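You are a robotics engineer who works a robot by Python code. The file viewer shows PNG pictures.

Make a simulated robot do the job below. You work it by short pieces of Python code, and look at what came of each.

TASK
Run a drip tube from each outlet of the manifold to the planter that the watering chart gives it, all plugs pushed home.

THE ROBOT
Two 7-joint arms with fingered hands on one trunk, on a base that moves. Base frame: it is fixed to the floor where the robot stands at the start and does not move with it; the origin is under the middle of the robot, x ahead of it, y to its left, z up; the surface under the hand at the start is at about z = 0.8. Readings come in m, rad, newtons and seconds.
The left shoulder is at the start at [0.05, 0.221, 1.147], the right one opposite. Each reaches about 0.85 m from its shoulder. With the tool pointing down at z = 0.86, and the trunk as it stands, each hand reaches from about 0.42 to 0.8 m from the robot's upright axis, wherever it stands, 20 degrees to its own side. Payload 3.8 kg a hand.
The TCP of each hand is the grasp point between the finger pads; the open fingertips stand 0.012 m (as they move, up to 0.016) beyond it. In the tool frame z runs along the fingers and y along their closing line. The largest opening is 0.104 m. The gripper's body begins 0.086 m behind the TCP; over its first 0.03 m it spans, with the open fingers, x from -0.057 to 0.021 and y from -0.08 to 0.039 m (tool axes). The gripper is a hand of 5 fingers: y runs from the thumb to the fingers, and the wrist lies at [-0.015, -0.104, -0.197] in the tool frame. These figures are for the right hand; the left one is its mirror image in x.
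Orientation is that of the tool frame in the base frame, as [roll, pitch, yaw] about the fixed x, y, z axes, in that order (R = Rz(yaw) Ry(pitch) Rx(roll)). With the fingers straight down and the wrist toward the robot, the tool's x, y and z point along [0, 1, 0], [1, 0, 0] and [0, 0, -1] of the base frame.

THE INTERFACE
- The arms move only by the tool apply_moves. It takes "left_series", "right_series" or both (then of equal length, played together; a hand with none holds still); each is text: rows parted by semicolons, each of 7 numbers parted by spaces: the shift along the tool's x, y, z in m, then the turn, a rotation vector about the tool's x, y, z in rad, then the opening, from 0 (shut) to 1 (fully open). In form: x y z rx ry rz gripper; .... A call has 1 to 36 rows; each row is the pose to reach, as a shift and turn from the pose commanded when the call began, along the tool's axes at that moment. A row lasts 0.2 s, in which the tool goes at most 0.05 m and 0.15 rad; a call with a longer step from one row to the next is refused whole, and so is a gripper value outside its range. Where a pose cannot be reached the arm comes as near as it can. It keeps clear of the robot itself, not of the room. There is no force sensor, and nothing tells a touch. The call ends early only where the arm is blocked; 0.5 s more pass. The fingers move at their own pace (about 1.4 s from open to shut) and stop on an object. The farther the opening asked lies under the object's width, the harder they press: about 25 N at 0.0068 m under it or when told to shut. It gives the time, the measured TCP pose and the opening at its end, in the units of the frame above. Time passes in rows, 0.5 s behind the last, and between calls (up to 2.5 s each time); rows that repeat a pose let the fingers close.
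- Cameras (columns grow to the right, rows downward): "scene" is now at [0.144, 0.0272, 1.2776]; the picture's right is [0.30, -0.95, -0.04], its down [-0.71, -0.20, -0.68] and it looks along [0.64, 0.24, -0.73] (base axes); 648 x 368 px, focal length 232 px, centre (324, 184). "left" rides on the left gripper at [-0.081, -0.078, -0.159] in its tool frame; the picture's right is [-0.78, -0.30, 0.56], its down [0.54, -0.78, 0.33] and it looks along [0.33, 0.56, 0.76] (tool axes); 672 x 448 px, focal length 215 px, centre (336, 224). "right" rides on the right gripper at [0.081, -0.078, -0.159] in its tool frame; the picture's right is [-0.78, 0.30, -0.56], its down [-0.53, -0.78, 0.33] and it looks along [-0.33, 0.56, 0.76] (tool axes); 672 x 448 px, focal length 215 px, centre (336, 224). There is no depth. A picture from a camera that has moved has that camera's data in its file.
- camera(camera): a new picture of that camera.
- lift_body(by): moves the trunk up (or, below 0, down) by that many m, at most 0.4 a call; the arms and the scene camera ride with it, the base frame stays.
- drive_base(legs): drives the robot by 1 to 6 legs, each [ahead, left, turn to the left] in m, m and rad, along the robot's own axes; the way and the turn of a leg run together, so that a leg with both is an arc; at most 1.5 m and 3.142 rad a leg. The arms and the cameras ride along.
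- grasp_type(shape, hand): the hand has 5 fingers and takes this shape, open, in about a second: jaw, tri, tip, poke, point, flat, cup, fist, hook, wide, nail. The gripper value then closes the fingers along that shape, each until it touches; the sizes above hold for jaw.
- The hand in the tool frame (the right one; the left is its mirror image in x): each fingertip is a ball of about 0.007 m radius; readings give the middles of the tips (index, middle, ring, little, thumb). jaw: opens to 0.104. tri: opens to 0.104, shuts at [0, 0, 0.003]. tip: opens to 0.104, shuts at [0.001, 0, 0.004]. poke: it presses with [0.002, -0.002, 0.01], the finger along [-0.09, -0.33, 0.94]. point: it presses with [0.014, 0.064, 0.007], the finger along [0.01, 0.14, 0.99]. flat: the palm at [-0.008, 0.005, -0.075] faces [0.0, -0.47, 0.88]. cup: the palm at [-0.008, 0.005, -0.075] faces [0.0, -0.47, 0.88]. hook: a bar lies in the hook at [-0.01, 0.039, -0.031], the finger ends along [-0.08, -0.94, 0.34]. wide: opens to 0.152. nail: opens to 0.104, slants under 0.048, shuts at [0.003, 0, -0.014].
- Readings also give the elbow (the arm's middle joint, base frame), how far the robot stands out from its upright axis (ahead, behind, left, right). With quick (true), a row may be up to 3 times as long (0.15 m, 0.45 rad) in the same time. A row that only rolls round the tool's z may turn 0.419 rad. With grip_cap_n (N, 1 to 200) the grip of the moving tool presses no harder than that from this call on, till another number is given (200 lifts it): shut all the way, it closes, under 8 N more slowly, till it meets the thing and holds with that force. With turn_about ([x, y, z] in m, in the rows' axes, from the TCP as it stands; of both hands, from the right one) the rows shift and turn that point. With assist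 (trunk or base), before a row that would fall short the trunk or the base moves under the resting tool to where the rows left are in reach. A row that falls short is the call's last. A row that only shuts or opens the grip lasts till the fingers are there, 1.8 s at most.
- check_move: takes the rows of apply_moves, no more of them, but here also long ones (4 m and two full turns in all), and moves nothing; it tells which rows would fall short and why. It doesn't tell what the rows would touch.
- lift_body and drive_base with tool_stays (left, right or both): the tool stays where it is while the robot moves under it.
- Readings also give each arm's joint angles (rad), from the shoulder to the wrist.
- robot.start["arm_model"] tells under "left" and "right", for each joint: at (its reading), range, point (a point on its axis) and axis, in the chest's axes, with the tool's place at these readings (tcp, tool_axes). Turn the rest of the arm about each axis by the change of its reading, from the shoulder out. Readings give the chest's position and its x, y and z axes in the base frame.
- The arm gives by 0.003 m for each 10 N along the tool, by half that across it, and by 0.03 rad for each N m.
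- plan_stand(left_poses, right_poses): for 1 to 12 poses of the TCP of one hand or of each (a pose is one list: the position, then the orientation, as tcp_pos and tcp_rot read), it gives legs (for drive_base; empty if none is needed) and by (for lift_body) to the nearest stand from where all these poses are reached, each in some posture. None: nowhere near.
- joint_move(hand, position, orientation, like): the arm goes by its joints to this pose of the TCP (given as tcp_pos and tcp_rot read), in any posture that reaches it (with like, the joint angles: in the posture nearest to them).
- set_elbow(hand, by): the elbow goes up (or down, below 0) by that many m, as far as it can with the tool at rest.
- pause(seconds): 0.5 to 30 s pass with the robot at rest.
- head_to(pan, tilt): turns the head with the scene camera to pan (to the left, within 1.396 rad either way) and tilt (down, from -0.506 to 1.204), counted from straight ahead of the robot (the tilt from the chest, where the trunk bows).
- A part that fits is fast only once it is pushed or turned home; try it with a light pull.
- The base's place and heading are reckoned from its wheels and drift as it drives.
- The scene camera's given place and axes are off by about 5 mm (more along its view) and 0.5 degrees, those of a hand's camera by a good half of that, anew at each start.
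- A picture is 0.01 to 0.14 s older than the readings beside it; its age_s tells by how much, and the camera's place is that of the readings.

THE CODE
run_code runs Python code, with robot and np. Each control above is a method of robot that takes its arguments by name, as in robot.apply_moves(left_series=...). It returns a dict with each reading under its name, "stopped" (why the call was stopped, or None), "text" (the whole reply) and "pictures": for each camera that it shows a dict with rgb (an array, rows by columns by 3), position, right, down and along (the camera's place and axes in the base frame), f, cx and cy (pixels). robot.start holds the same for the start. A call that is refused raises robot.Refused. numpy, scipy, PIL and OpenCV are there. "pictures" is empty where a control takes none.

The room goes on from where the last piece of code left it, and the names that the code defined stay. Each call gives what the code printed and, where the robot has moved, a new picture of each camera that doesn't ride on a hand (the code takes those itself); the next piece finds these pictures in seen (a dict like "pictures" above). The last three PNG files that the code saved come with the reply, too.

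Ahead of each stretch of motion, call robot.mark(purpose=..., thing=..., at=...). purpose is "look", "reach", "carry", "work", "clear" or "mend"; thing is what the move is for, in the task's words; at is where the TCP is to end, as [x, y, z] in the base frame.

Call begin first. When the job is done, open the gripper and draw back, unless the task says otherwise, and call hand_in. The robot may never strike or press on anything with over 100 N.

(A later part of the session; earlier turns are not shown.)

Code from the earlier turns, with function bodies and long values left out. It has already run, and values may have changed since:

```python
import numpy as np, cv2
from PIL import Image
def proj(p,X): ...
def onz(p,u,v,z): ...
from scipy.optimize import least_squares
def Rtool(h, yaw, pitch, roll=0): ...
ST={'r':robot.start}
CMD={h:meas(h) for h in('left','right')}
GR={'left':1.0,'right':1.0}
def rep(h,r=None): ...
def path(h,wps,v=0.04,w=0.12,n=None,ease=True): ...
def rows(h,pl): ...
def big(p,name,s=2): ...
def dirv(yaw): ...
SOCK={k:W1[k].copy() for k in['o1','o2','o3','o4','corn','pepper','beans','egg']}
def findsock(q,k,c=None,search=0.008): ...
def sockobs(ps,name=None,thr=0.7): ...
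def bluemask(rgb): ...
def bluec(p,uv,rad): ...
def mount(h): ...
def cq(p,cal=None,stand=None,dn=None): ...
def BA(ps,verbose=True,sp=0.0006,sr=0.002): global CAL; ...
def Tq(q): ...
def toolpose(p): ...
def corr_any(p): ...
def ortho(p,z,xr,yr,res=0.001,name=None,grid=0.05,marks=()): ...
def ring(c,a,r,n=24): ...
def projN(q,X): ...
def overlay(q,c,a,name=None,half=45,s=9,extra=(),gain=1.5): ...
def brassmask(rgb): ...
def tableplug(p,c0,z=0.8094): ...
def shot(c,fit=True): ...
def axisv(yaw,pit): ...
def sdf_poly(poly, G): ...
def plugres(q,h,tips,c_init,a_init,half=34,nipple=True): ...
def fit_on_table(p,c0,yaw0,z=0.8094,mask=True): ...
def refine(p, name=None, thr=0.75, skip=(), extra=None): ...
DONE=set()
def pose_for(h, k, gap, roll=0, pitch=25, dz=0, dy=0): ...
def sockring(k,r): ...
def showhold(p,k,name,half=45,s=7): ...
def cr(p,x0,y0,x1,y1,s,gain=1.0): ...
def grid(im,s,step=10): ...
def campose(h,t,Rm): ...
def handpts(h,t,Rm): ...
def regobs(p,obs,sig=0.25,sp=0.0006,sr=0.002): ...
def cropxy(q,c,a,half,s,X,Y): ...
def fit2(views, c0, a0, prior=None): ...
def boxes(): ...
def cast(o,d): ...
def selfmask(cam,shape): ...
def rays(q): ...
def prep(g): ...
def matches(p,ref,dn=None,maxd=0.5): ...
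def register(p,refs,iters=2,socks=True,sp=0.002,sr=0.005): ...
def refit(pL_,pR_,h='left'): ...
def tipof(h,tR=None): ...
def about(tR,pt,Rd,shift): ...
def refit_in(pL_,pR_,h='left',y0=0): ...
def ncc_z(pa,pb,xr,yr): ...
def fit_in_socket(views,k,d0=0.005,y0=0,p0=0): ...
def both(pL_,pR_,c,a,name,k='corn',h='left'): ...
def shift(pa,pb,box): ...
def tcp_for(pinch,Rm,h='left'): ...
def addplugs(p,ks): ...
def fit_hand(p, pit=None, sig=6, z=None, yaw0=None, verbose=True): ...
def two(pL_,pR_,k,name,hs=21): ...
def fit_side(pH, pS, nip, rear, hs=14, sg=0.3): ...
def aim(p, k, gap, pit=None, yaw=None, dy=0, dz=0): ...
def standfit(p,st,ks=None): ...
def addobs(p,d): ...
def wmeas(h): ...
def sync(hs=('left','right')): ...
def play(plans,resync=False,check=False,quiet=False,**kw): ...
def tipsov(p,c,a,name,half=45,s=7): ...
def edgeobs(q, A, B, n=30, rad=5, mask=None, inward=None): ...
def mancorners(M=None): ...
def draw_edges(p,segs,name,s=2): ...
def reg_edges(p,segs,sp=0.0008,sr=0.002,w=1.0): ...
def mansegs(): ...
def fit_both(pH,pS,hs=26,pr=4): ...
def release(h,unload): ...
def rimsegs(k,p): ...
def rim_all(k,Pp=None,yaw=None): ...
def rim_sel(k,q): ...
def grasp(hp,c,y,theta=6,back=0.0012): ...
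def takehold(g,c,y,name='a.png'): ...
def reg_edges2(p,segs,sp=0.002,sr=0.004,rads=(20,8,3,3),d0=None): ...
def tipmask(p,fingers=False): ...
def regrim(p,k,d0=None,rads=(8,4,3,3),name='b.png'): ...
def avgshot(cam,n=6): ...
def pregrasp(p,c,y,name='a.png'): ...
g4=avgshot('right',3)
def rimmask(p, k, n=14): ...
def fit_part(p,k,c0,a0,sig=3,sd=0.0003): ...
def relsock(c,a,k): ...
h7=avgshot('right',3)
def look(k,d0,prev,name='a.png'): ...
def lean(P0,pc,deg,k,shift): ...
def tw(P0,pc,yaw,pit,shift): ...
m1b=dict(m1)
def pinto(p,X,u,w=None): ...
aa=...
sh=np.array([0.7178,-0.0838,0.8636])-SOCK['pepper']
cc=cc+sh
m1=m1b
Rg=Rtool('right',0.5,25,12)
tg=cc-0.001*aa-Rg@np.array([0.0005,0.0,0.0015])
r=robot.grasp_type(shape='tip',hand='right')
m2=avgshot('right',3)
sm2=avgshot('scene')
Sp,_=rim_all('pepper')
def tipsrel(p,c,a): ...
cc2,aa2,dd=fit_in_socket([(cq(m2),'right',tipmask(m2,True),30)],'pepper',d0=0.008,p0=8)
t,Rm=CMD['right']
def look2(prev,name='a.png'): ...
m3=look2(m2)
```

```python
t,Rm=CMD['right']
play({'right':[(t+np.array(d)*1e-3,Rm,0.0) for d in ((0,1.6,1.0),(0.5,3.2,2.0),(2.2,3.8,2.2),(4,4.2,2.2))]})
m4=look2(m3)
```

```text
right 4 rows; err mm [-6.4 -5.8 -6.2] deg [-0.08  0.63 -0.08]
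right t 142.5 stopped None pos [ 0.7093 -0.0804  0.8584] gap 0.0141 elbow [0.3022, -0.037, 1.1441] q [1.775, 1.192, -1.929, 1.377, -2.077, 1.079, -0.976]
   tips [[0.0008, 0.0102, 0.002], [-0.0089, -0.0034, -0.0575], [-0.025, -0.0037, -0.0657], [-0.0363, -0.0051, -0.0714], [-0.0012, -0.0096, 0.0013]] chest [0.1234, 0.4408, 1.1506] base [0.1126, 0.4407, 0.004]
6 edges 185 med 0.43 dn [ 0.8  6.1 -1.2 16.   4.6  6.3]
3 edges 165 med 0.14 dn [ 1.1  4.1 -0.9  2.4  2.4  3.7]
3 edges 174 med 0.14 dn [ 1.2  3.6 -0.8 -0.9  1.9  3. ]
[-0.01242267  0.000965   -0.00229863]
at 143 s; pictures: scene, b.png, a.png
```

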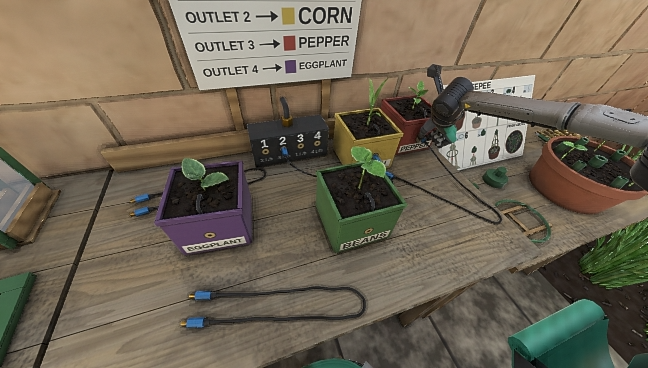

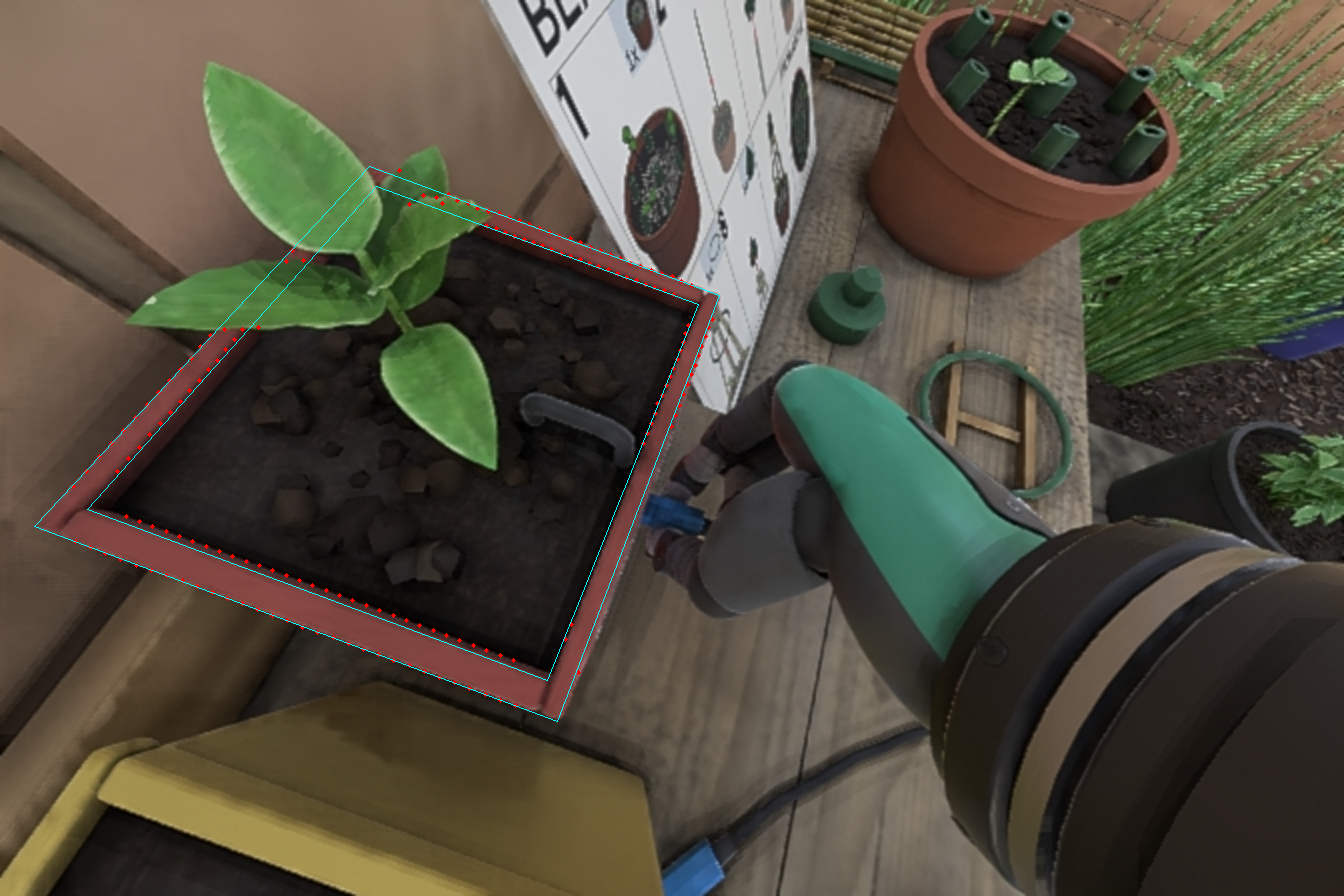

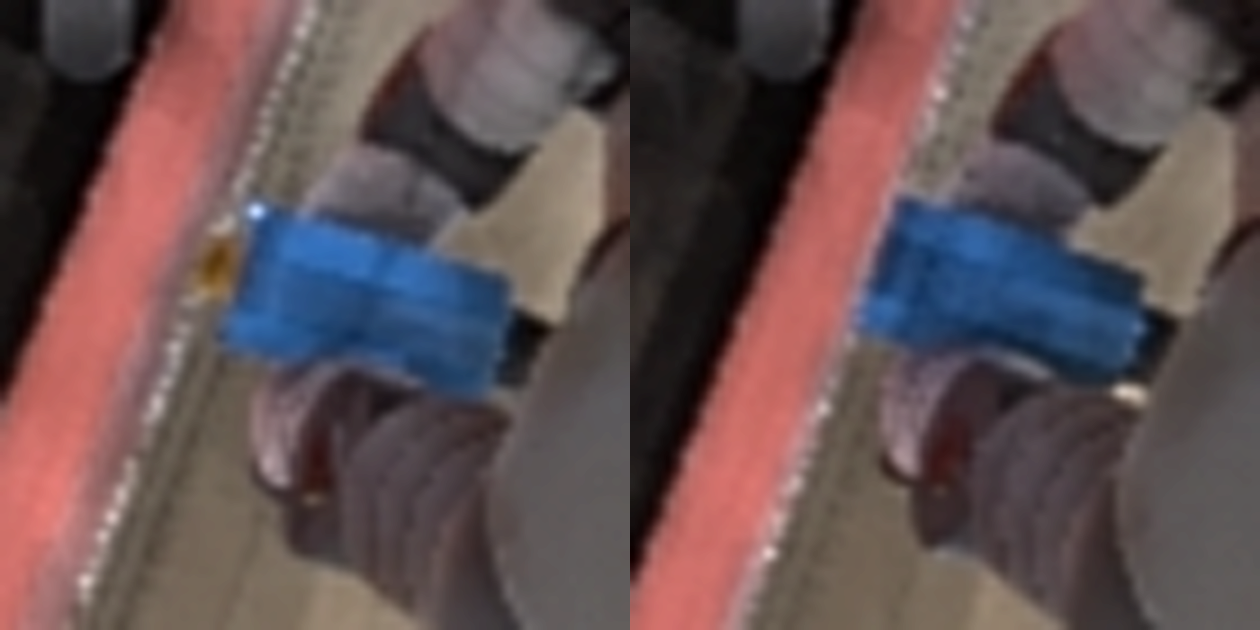

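```python
t,Rm=CMD['right']
robot.mark(purpose='work',thing='light pull on the plug in the pepper planter',at=(t+[-0.011,-0.003,-0.003]).round(3).tolist())
play({'right':[(t+np.array(d)*1e-3,Rm,0.0) for d in ((-4,-1.8,-1.5),(-8,-3.3,-2.8),(-11.5,-3.6,-3))]})
m5=look2(m4)
```

```text
right 3 rows; err mm [ 4.3 -2.5 -2.6] deg [ 0.09 -0.3   0.27]
right t 143.4 stopped None pos [ 0.7085 -0.0807  0.859 ] gap 0.0141 elbow [0.2953, -0.0409, 1.1453] q [1.775, 1.225, -1.925, 1.415, -2.096, 1.066, -0.965]
   tips [[0.001, 0.0089, 0.002], [-0.0089, -0.0034, -0.0575], [-0.025, -0.0037, -0.0657], [-0.0363, -0.0051, -0.0714], [0.0009, -0.0098, 0.0002]] chest [0.1254, 0.441, 1.1507] base [0.1129, 0.4406, 0.006]
6 edges 123 med 0.22 dn [ 1.3  0.8 -1.1 -1.6  4.7  2.2]
3 edges 182 med 0.12 dn [ 1.6  0.9 -0.6 -0.2  2.3  3.5]
3 edges 185 med 0.12 dn [ 1.6  1.1 -0.5  0.7  2.   3.8]
[-0.01488555  0.00136369 -0.00272747]
at 143 s; pictures: scene, b.png, a.png
```

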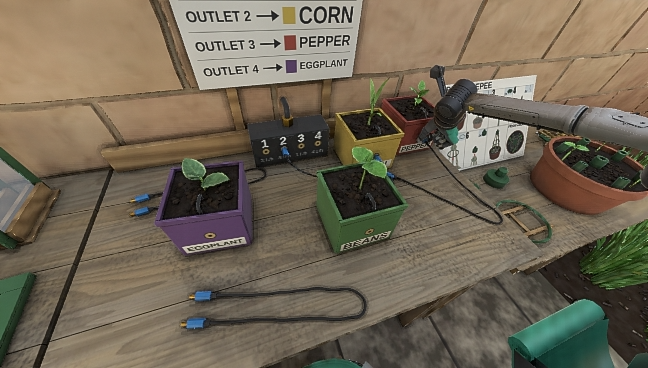

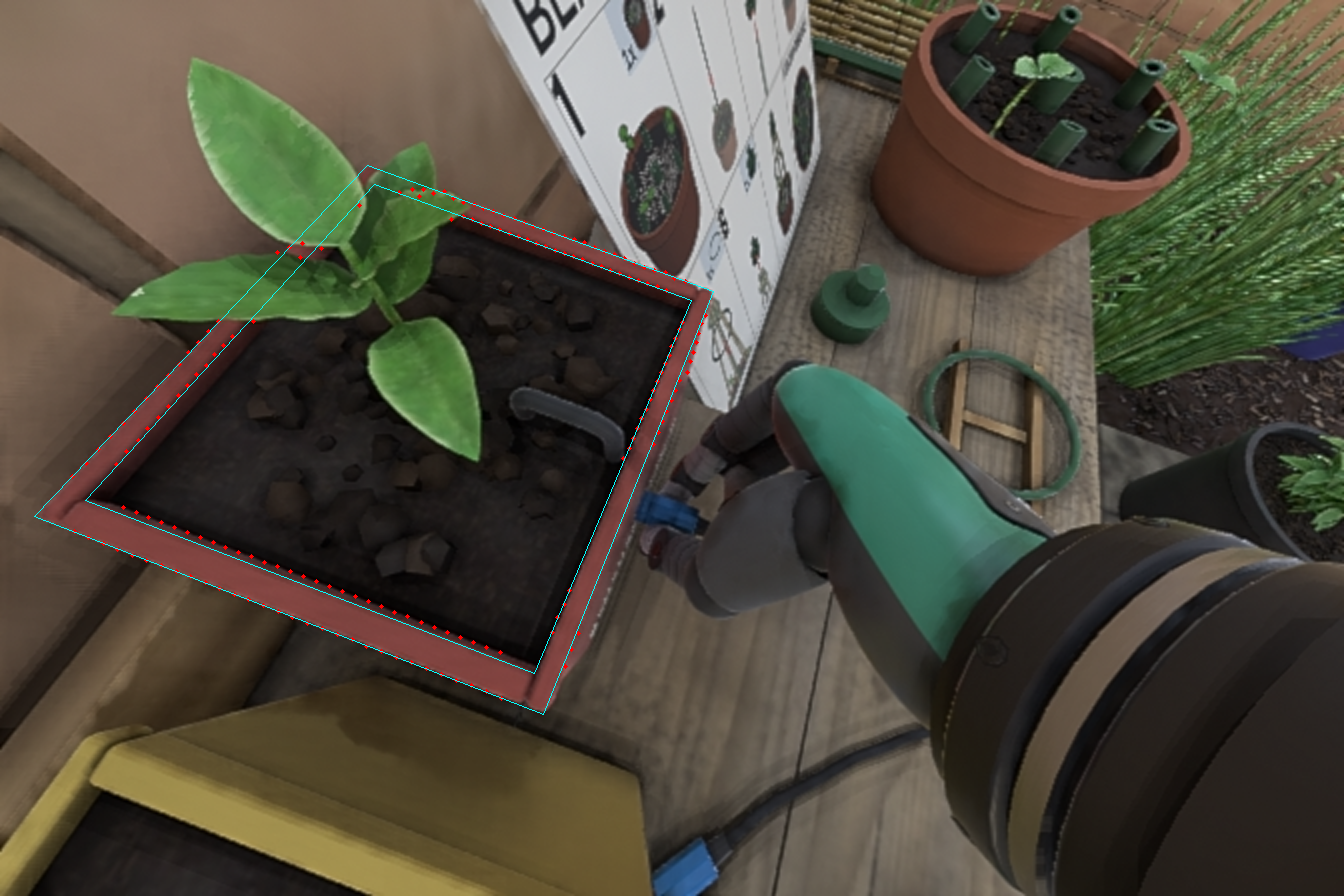

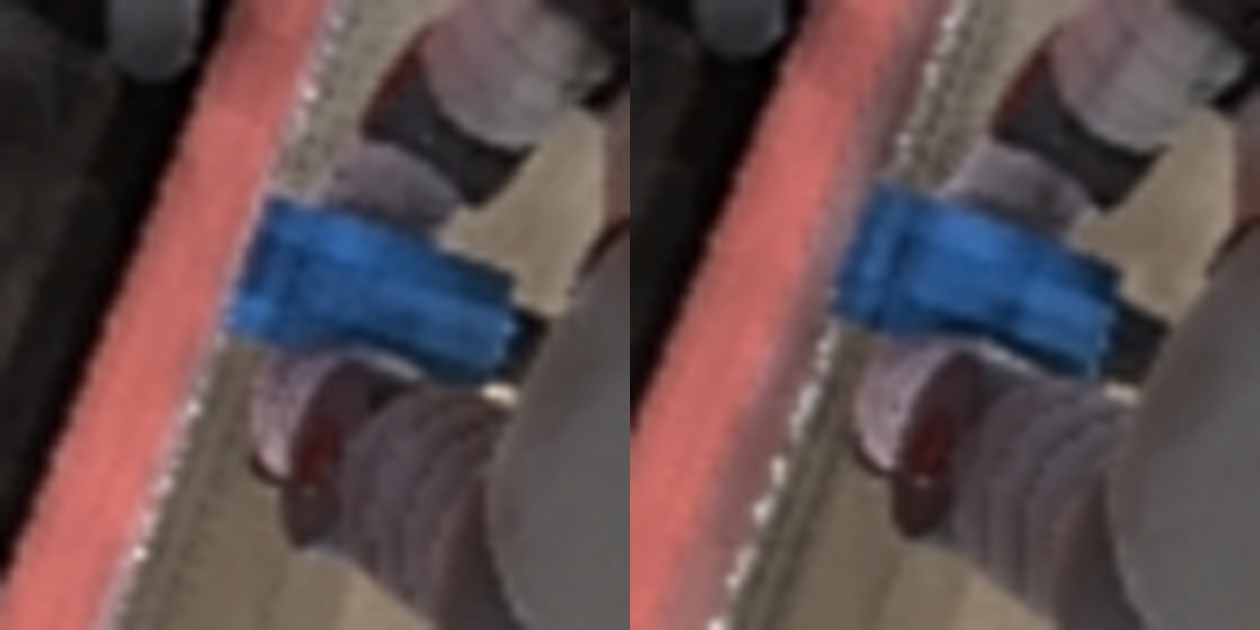

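```python
DONE.add('pepper')
q=cq(m5);print([onz(q,u/2,v/2,z).round(4) for u,v,z in[(665,888,0.8082),(712,860,0.8082),(735,835,0.807),(790,792,0.805),(860,755,0.804),(925,735,0.8035)]])
s5=avgshot('scene');refine(s5);big(s5,'a.png');Image.fromarray(cr(s5,350,120,520,240,8,1.3)).save('b.png')
```

```text
[array([0.6479, 0.0585, 0.8082]), array([0.6307, 0.0434, 0.8082]), array([0.6227, 0.0321, 0.807 ]), array([0.6005, 0.0088, 0.805 ]), array([ 0.5685, -0.0169,  0.804 ]), array([ 0.5356, -0.0365,  0.8035])]
reg ['o1', 'o3', 'o4', 'beans', 'egg'] dn [ 0.  -0.1  0.2  0.1 -0.3 -0.9] res px [-0.01  0.07 -0.08  0.04 -0.07 -0.01  0.   -0.04  0.11 -0.05]
at 143 s; pictures: a.png, b.png
```

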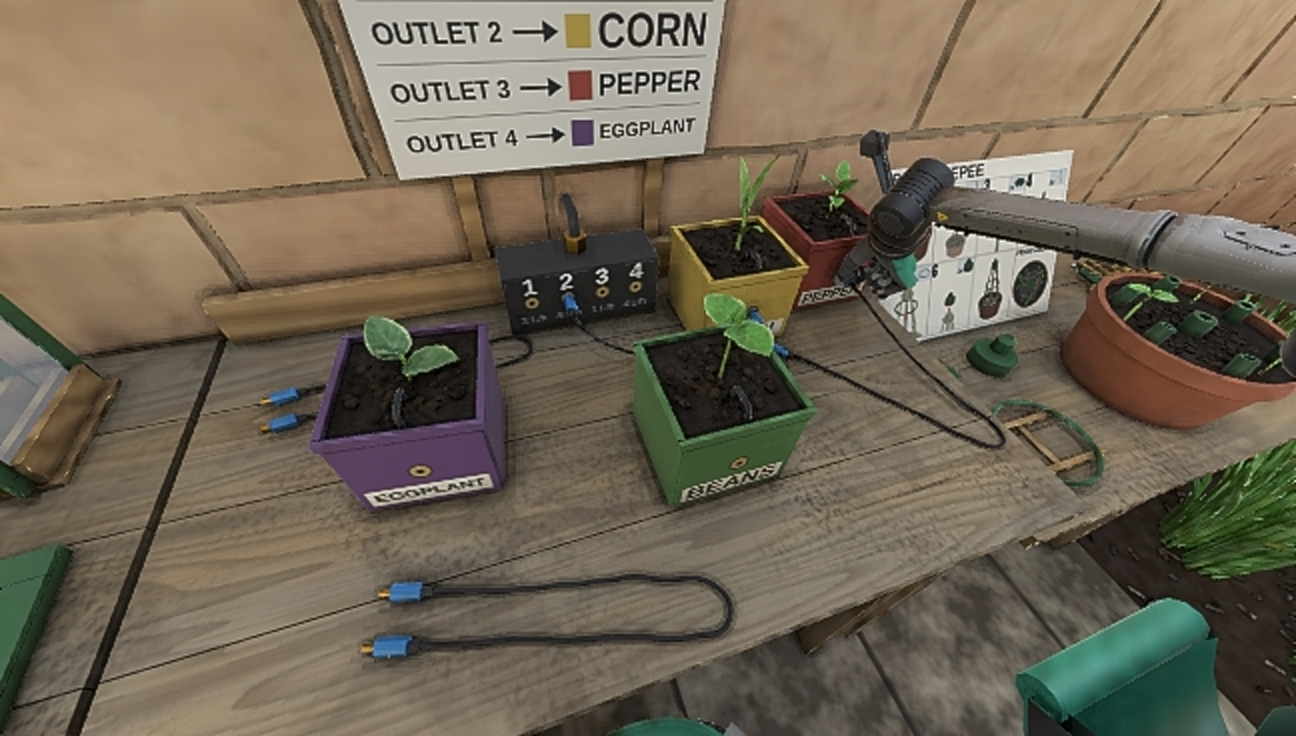

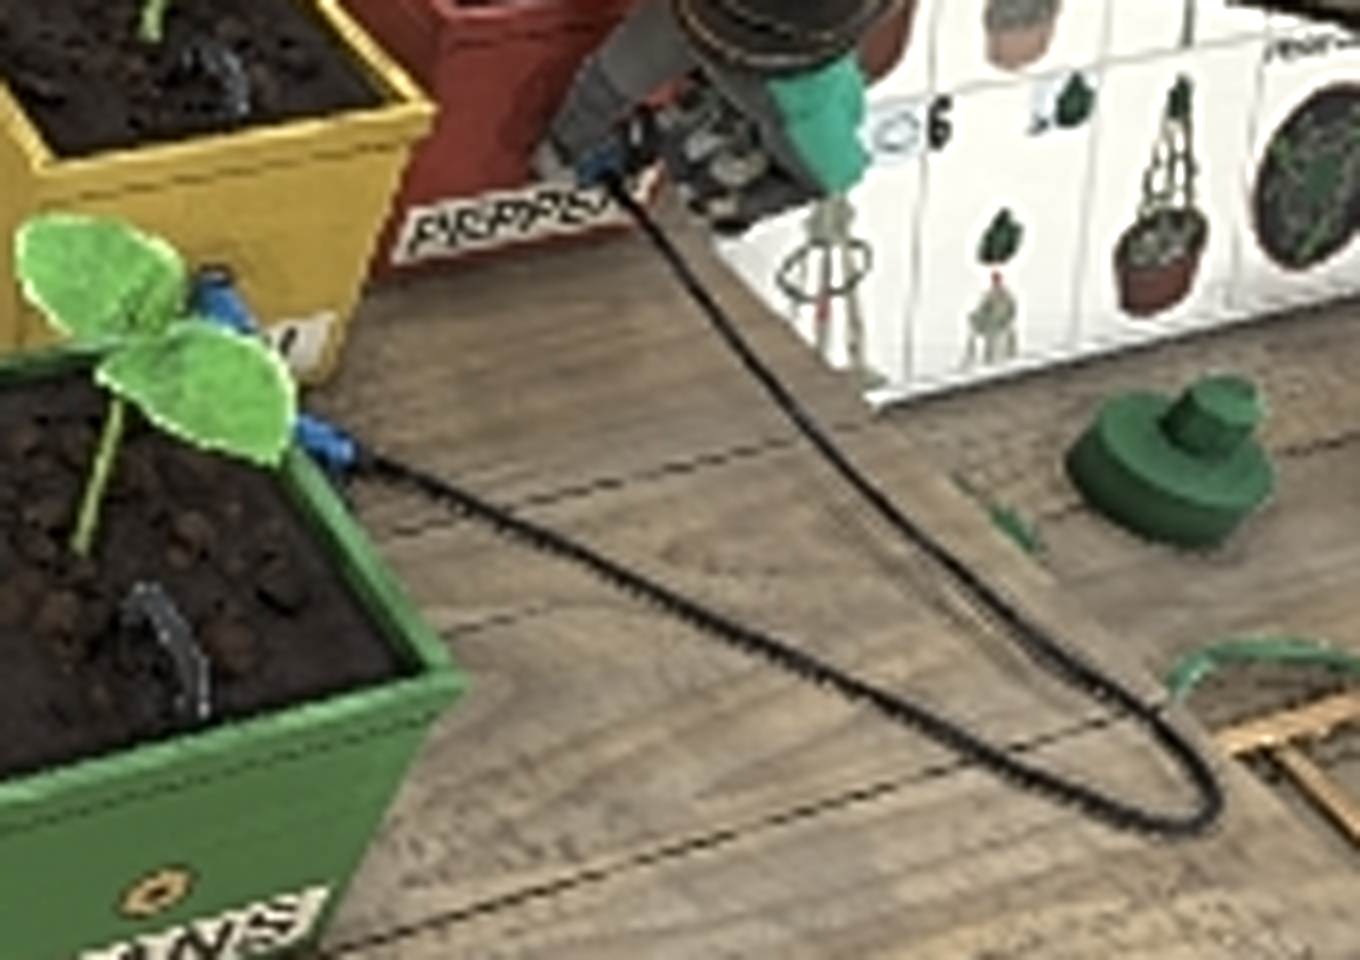

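```python
t,Rm=CMD['right'];t1=t+[0.0032,-0.001,0]
Rg=Rtool('right',38,25);hv=np.array([0.618,0.031,0.838])
pR=[(t1,Rm,0.0),(t1,Rm,0.28)];CM=CMD['right'];CMD['right']=(t1,Rm);GR['right']=0.28
pR+=path('right',[(t1+[-0.014,0,0.024],Rm),(np.array([0.63,-0.03,0.878]),Rtool('right',22,25,5)),(hv,Rg)],v=0.028,w=0.12);CMD['right']=CM
print(robot.check_move(right_series=rows('right',pR))['text'][:400])
robot.mark(purpose='mend',thing='free plug of the pepper tube, lying against the corn planter',at=hv.round(3).tolist())
play({'right':pR},check=True)
h9=avgshot('right',3);h9['dn']=g4['dn'].copy();big(h9,'a.png')
```

```text
every row is in reach
right fingertips at the last pose, as now bent (base frame): [[0.629, 0.028, 0.836], [0.595, 0.016, 0.886], [0.58, 0.005, 0.887], [0.569, -0.002, 0.886], [0.617, 0.042, 0.837]]
right 11 rows; err mm [-0.5 -3.1 -0.8] deg [ 0.1  -0.26  0.5 ]
right t 146.9 stopped None pos [0.6204 0.0331 0.8372] gap 0.0308 elbow [0.1981, -0.0715, 1.131] q [1.691, 1.553, -1.96, 2.026, -2.566, 0.85, -1.138]
   tips [[-0.0001, 0.0213, 0.004], [-0.0091, -0.004, -0.0467], [-0.0248, -0.007, -0.0555], [-0.0362, -0.0084, -0.0625], [-0.0006, -0.0224, 0.0033]] chest [0.1251, 0.4407, 1.1508] base [0.1126, 0.4406, 0.006]
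at 147 s; pictures: scene, a.png
```

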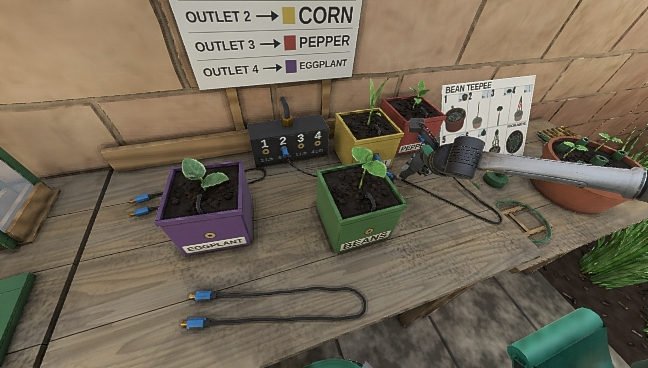

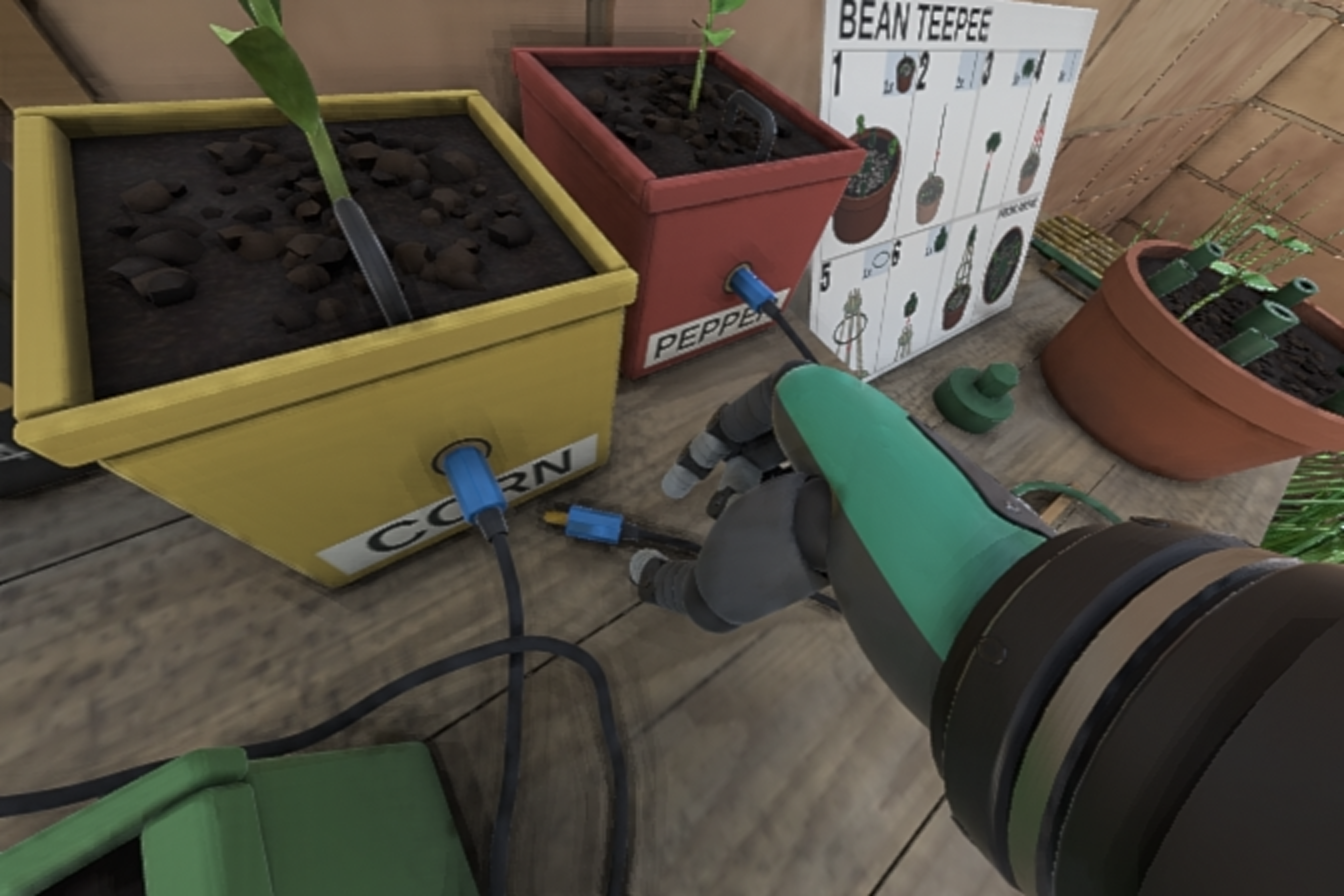

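```python
q=cq(h9);print(q['position'],toolpose(h9)[0],proj(q,SOCK['corn']),proj(q,SOCK['pepper']))
def regpts(p,pts,sig=0.4,sp=0.0015,sr=0.003,d0=None):
    d0=np.zeros(6) if d0 is None else d0
    def f(d):
        q=cq(p,dn=d);return np.concatenate([(proj(q,X)-np.array(u))/sig for X,u in pts]+[(d-d0)/np.array([sp]*3+[sr]*3)])
    so=least_squares(f,d0,x_scale=0.001);p['dn']=so.x;print('dn',(so.x*1000).round(1),(so.fun[:-6]*sig).round(2))
regpts(h9,[(SOCK['corn'],(462/2,457/2)),(SOCK['pepper'],(737/2,279/2))],d0=g4['dn'])
q=cq(h9);c,y,d=tableplug(h9,onz(q,594/2,525/2,0.8082),z=0.8082);c,y,cost=fit_on_table(h9,c,y,z=0.8082,mask=False);print(c,y,cost,toolpose(h9)[0])
for z in (0.805,0.83,0.85):print(z,[onz(q,u/2,v/2,z).round(3) for u,v in[(540,643),(600,680),(622,800),(515,700),(498,880),(380,695),(250,755)]])
print(onz(cq(h7),690/2,848/2,0.805),onz(cq(h7),690/2,848/2,0.83),onz(cq(h7),690/2,848/2,0.85))
overlay(q,c,dirv(y),name='a.png');
```

```text
[0.57046375 0.09569207 1.01617942] [0.61655509 0.02898851 0.83860727] [228.05009848 227.41942721] [367.72772878 139.15176862]
dn [-0.7  0.2 -1.5 -0.9 -0.4  2.9] [-0.21 -0.19  0.21  0.24]
[0.64228345 0.05205413 0.8082    ] 48.19253146578157 10.307947112879667 [0.61740004 0.03060174 0.83951735]
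0.805 [array([0.607, 0.098, 0.805]), array([0.58 , 0.084, 0.805]), array([0.54 , 0.096, 0.805]), array([0.593, 0.116, 0.805]), array([0.546, 0.142, 0.805]), array([0.623, 0.158, 0.805]), array([0.628, 0.198, 0.805])]
0.83 [array([0.603, 0.098, 0.83 ]), array([0.579, 0.085, 0.83 ]), array([0.543, 0.097, 0.83 ]), array([0.59 , 0.114, 0.83 ]), array([0.549, 0.137, 0.83 ]), array([0.617, 0.15 , 0.83 ]), array([0.621, 0.187, 0.83 ])]
0.85 [array([0.599, 0.098, 0.85 ]), array([0.578, 0.086, 0.85 ]), array([0.546, 0.097, 0.85 ]), array([0.588, 0.112, 0.85 ]), array([0.551, 0.133, 0.85 ]), array([0.612, 0.145, 0.85 ]), array([0.616, 0.177, 0.85 ])]
[0.55352748 0.09190821 0.805     ] [0.5696895  0.08712199 0.83      ] [0.58261911 0.08329301 0.85      ]
at 147 s; pictures: a.png
```

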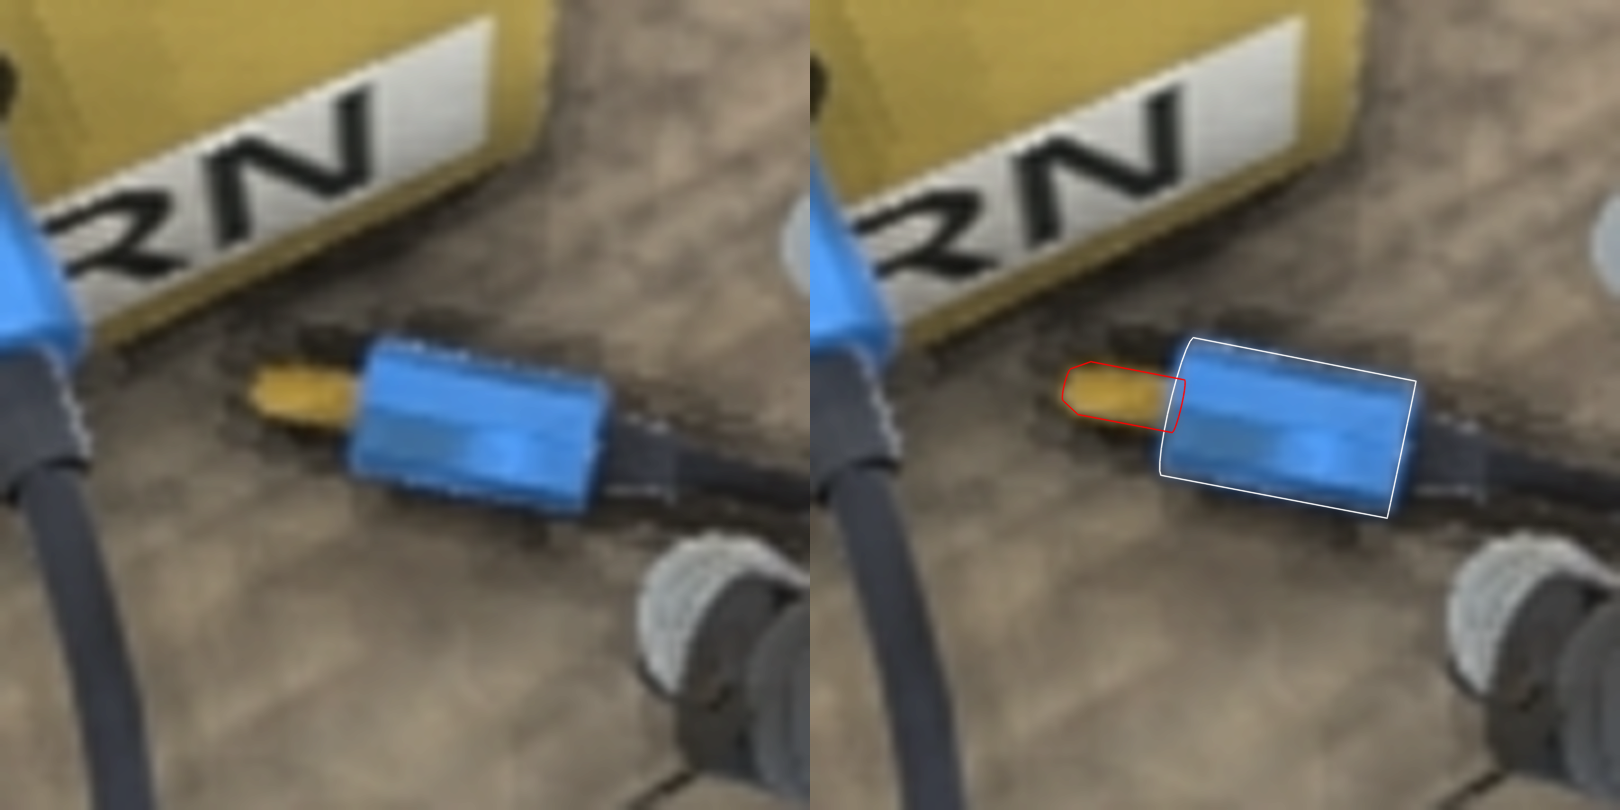

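```python
CMD['right']=toolpose(h9);Rg=Rtool('right',43,25)
pin=c-0.0225*dirv(y-1);pin[2]=0.8118
end=np.array([0.588,-0.014,0.814]);Re=Rtool('right',26,20)
robot.mark(purpose='mend',thing='free plug of the pepper tube, drawn into the open',at=end.round(3).tolist())
pR=path('right',[(pin+[-0.003,-0.002,0.012],Rg,0.24),(pin,Rg,0.22)],v=0.011)
pR+=[(pin,Rg,0.0)]
CM=CMD['right'];G0=GR['right'];CMD['right']=(pin,Rg);GR['right']=0.0
pR+=path('right',[(pin+[-0.012,-0.016,0.004],Rg),(end,Re)],v=0.018);CMD['right']=CM;GR['right']=G0
play({'right':pR},check=True)
h10=avgshot('right',3);h10['dn']=h9['dn'].copy();big(h10,'a.png')
```

```text
right 12 rows; err mm [ 3.9 -0.7 -2. ] deg [ 0.1  -0.01  0.31]
right t 151.1 stopped None pos [ 0.5948 -0.0095  0.812 ] gap 0.0002 elbow [0.2009, -0.0677, 1.1316] q [1.627, 1.553, -1.946, 2.005, -2.588, 1.014, -1.009]
   tips [[0.0012, -0.001, 0.0033], [-0.008, -0.0047, -0.0528], [-0.0248, -0.0054, -0.0601], [-0.0364, -0.0075, -0.0658], [-0.0012, -0.0064, 0.0039]] chest [0.1255, 0.4422, 1.15] base [0.1127, 0.4406, 0.006]
at 151 s; pictures: scene, a.png
```

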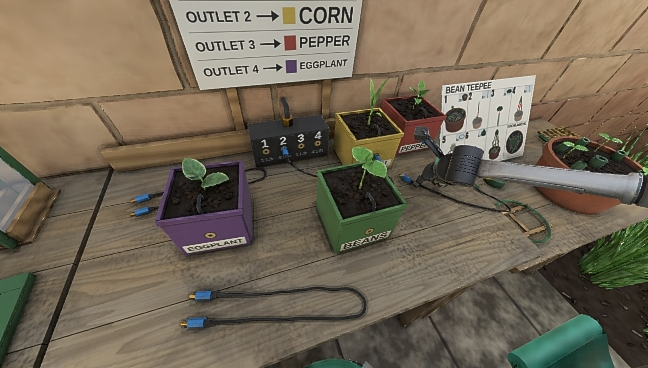

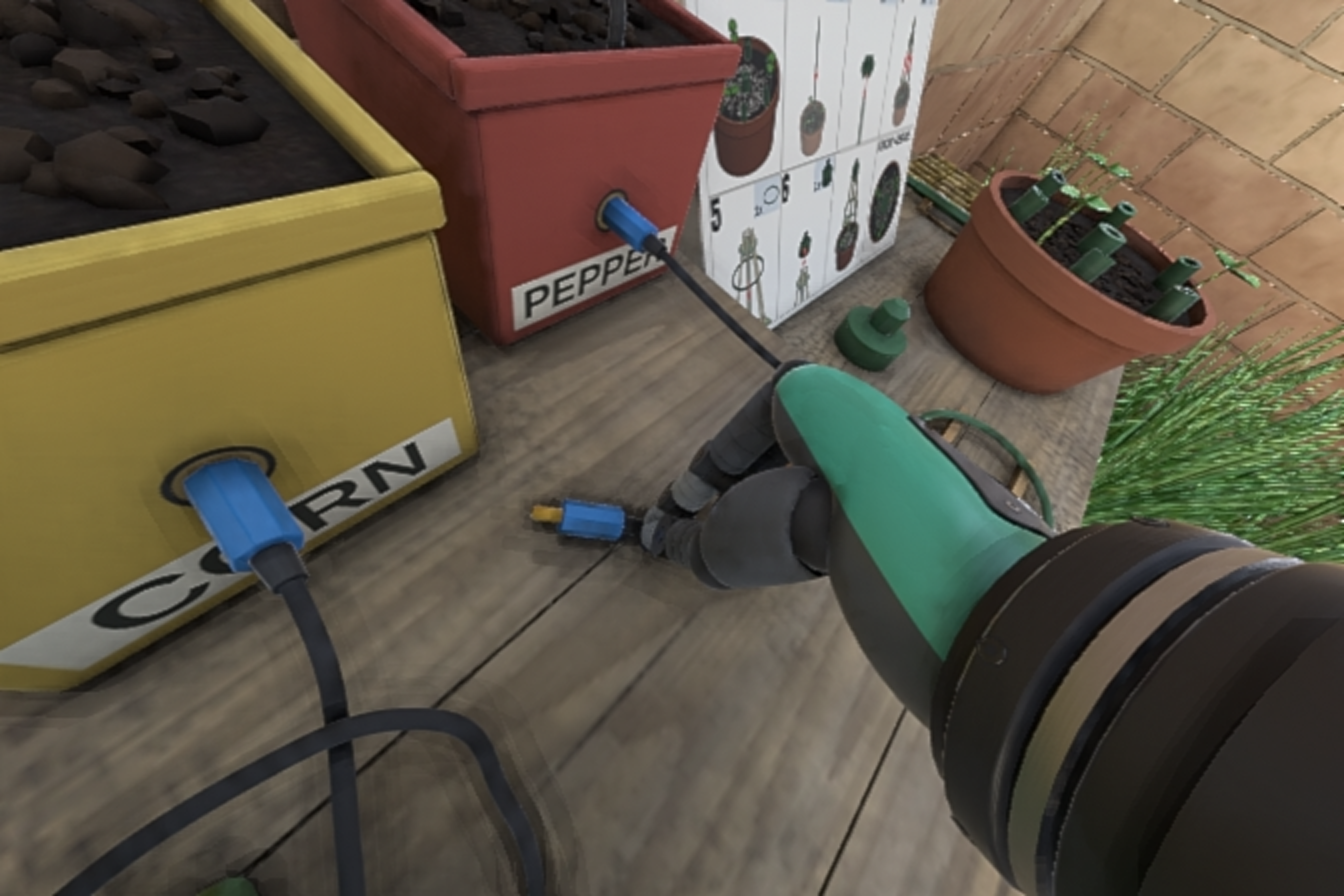

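```python
regpts(h10,[(SOCK['corn'],(219/2,475/2)),(SOCK['pepper'],(612/2,211/2))],d0=h9['dn'])
q=cq(h10);c,y,d=tableplug(h10,onz(q,592/2,521/2,0.8082),z=0.8082);c,y,cost=fit_on_table(h10,c,y,z=0.8082,mask=False);print(c,y,cost,toolpose(h10)[0])
CMD['right']=toolpose(h10);t,Rm=CMD['right'];Rg=Rtool('right',min(y,44),5.5,-2)
pin=c-0.0015*dirv(y);pin[2]=0.8148
GR['right']=0.28;pA=[(t,Rm,0.26)]+path('right',[(t+[0.003,0.003,0.018],Rm),(pin+[0,0,0.03],Rg)],v=0.025,w=0.13)
print(robot.check_move(right_series=rows('right',pA+[(pin,Rg,0.28)]))['text'][:300])
robot.mark(purpose='reach',thing='free plug of the pepper tube',at=pin.round(3).tolist())
play({'right':pA},check=True)
r=robot.grasp_type(shape='tri',hand='right');ST['r']=r;GR['right']=1.0
h11=avgshot('right',3);h11['dn']=h10['dn'].copy();big(h11,'a.png')
```

```text
dn [ 0.   1.4  0.1 -2.   0.3  2.4] [ 0.04  0.01 -0.03  0.06]
[0.61371686 0.01142042 0.8082    ] 41.17284630230843 14.112880610292493 [ 0.59087872 -0.01148711  0.81364619]
every row is in reach
right fingertips at the last pose, as now bent (base frame): [[0.616, 0.013, 0.81], [0.601, 0.007, 0.865], [0.587, -0.003, 0.87], [0.577, -0.01, 0.875], [0.611, 0.016, 0.809]]
right 7 rows; err mm [ 0.8 -5.5 -0.9] deg [-0.32  0.32  0.27]
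right t 153.6 stopped None pos [0.6163 0.0102 0.8439] gap 0.029 elbow [0.2361, -0.0643, 1.1406] q [1.798, 1.428, -1.988, 1.95, -2.416, 1.148, -1.445]
   tips [[-0.0002, 0.021, 0.0037], [-0.0079, -0.004, -0.0469], [-0.0251, -0.0064, -0.056], [-0.0364, -0.0081, -0.0624], [0.0005, -0.023, 0.0028]] chest [0.1238, 0.4412, 1.1508] base [0.1126, 0.4406, 0.006]
at 155 s; pictures: scene, a.png
```

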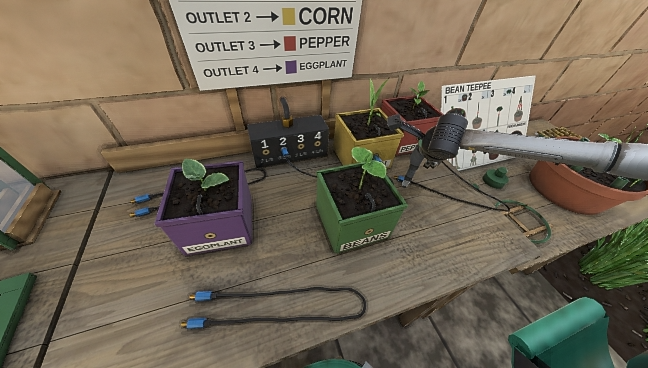

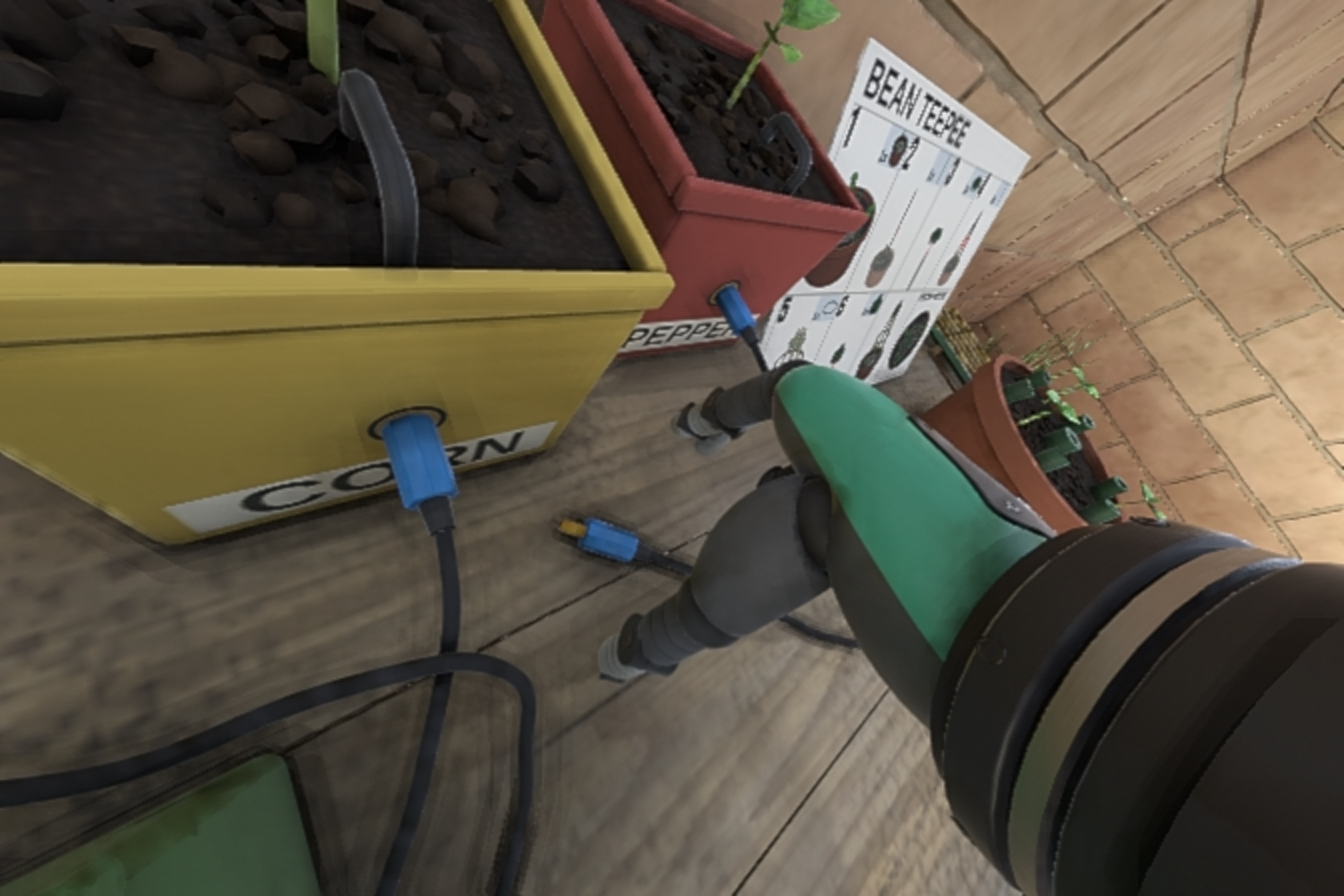

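```python
regpts(h11,[(SOCK['corn'],(407/2,424/2)),(SOCK['pepper'],(726/2,294/2))],d0=h10['dn'])
q=cq(h11);c,y,d=tableplug(h11,onz(q,610/2,541/2,0.8082),z=0.8082);c,y,cost=fit_on_table(h11,c,y,z=0.8082,mask=False);print(c,y,cost,toolpose(h11)[0])
CMD['right']=toolpose(h11);t,Rm=CMD['right'];Rg=Rtool('right',min(y,44),5.5,-2)
pin=c-0.0012*dirv(y);pin[2]=0.8148
play({'right':path('right',[(t+(pin-t)*0.3,Rg,0.5),(pin+[0,0,0.008],Rg,0.28),(pin,Rg,0.26)],v=0.008)},check=True)
h12=avgshot('right',3);h12['dn']=h11['dn'].copy();big(h12,'b.png');print(proj(cq(h12),SOCK['corn'])*2,proj(cq(h12),SOCK['pepper'])*2)
c,y=pregrasp(h12,c,y)
```

```text
dn [-1.1 -0.5 -0.8 -0.9 -0.5  3.1] [-0.05 -0.09  0.    0.  ]
[0.61776556 0.02014805 0.8082    ] 49.44266286836421 15.022525152110749 [0.61362822 0.00797777 0.84217196]
right 6 rows; err mm [-1.3 -3.1  0.5] deg [-0.05  0.34  0.04]
right t 158.2 stopped None pos [0.6186 0.0214 0.8153] gap 0.0257 elbow [0.2481, -0.0603, 1.132] q [1.74, 1.389, -2.009, 1.927, -2.464, 1.082, -1.405]
   tips [[0.0084, 0.0202, 0.0038], [-0.0085, 0.0167, 0.0029], [-0.0247, -0.007, -0.0566], [-0.0357, -0.0085, -0.0629], [0.0007, -0.0169, 0.0018]] chest [0.1237, 0.4412, 1.1508] base [0.1126, 0.4406, 0.006]
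[461.52310085 371.74511   ] [778.52450333 272.61448976]
tcp [0.6162 0.0189 0.8166] read [0.6186, 0.0214, 0.8153] plug [0.618  0.0191 0.8082] 47.9 29.2 rel (fwd,left) 1.3 -1.2 tool yaw 44.0 tips z [np.float64(0.8142), np.float64(0.8134), np.float64(0.8143)]
crop origin [275 212]
at 158 s; pictures: scene, b.png, a.png
```

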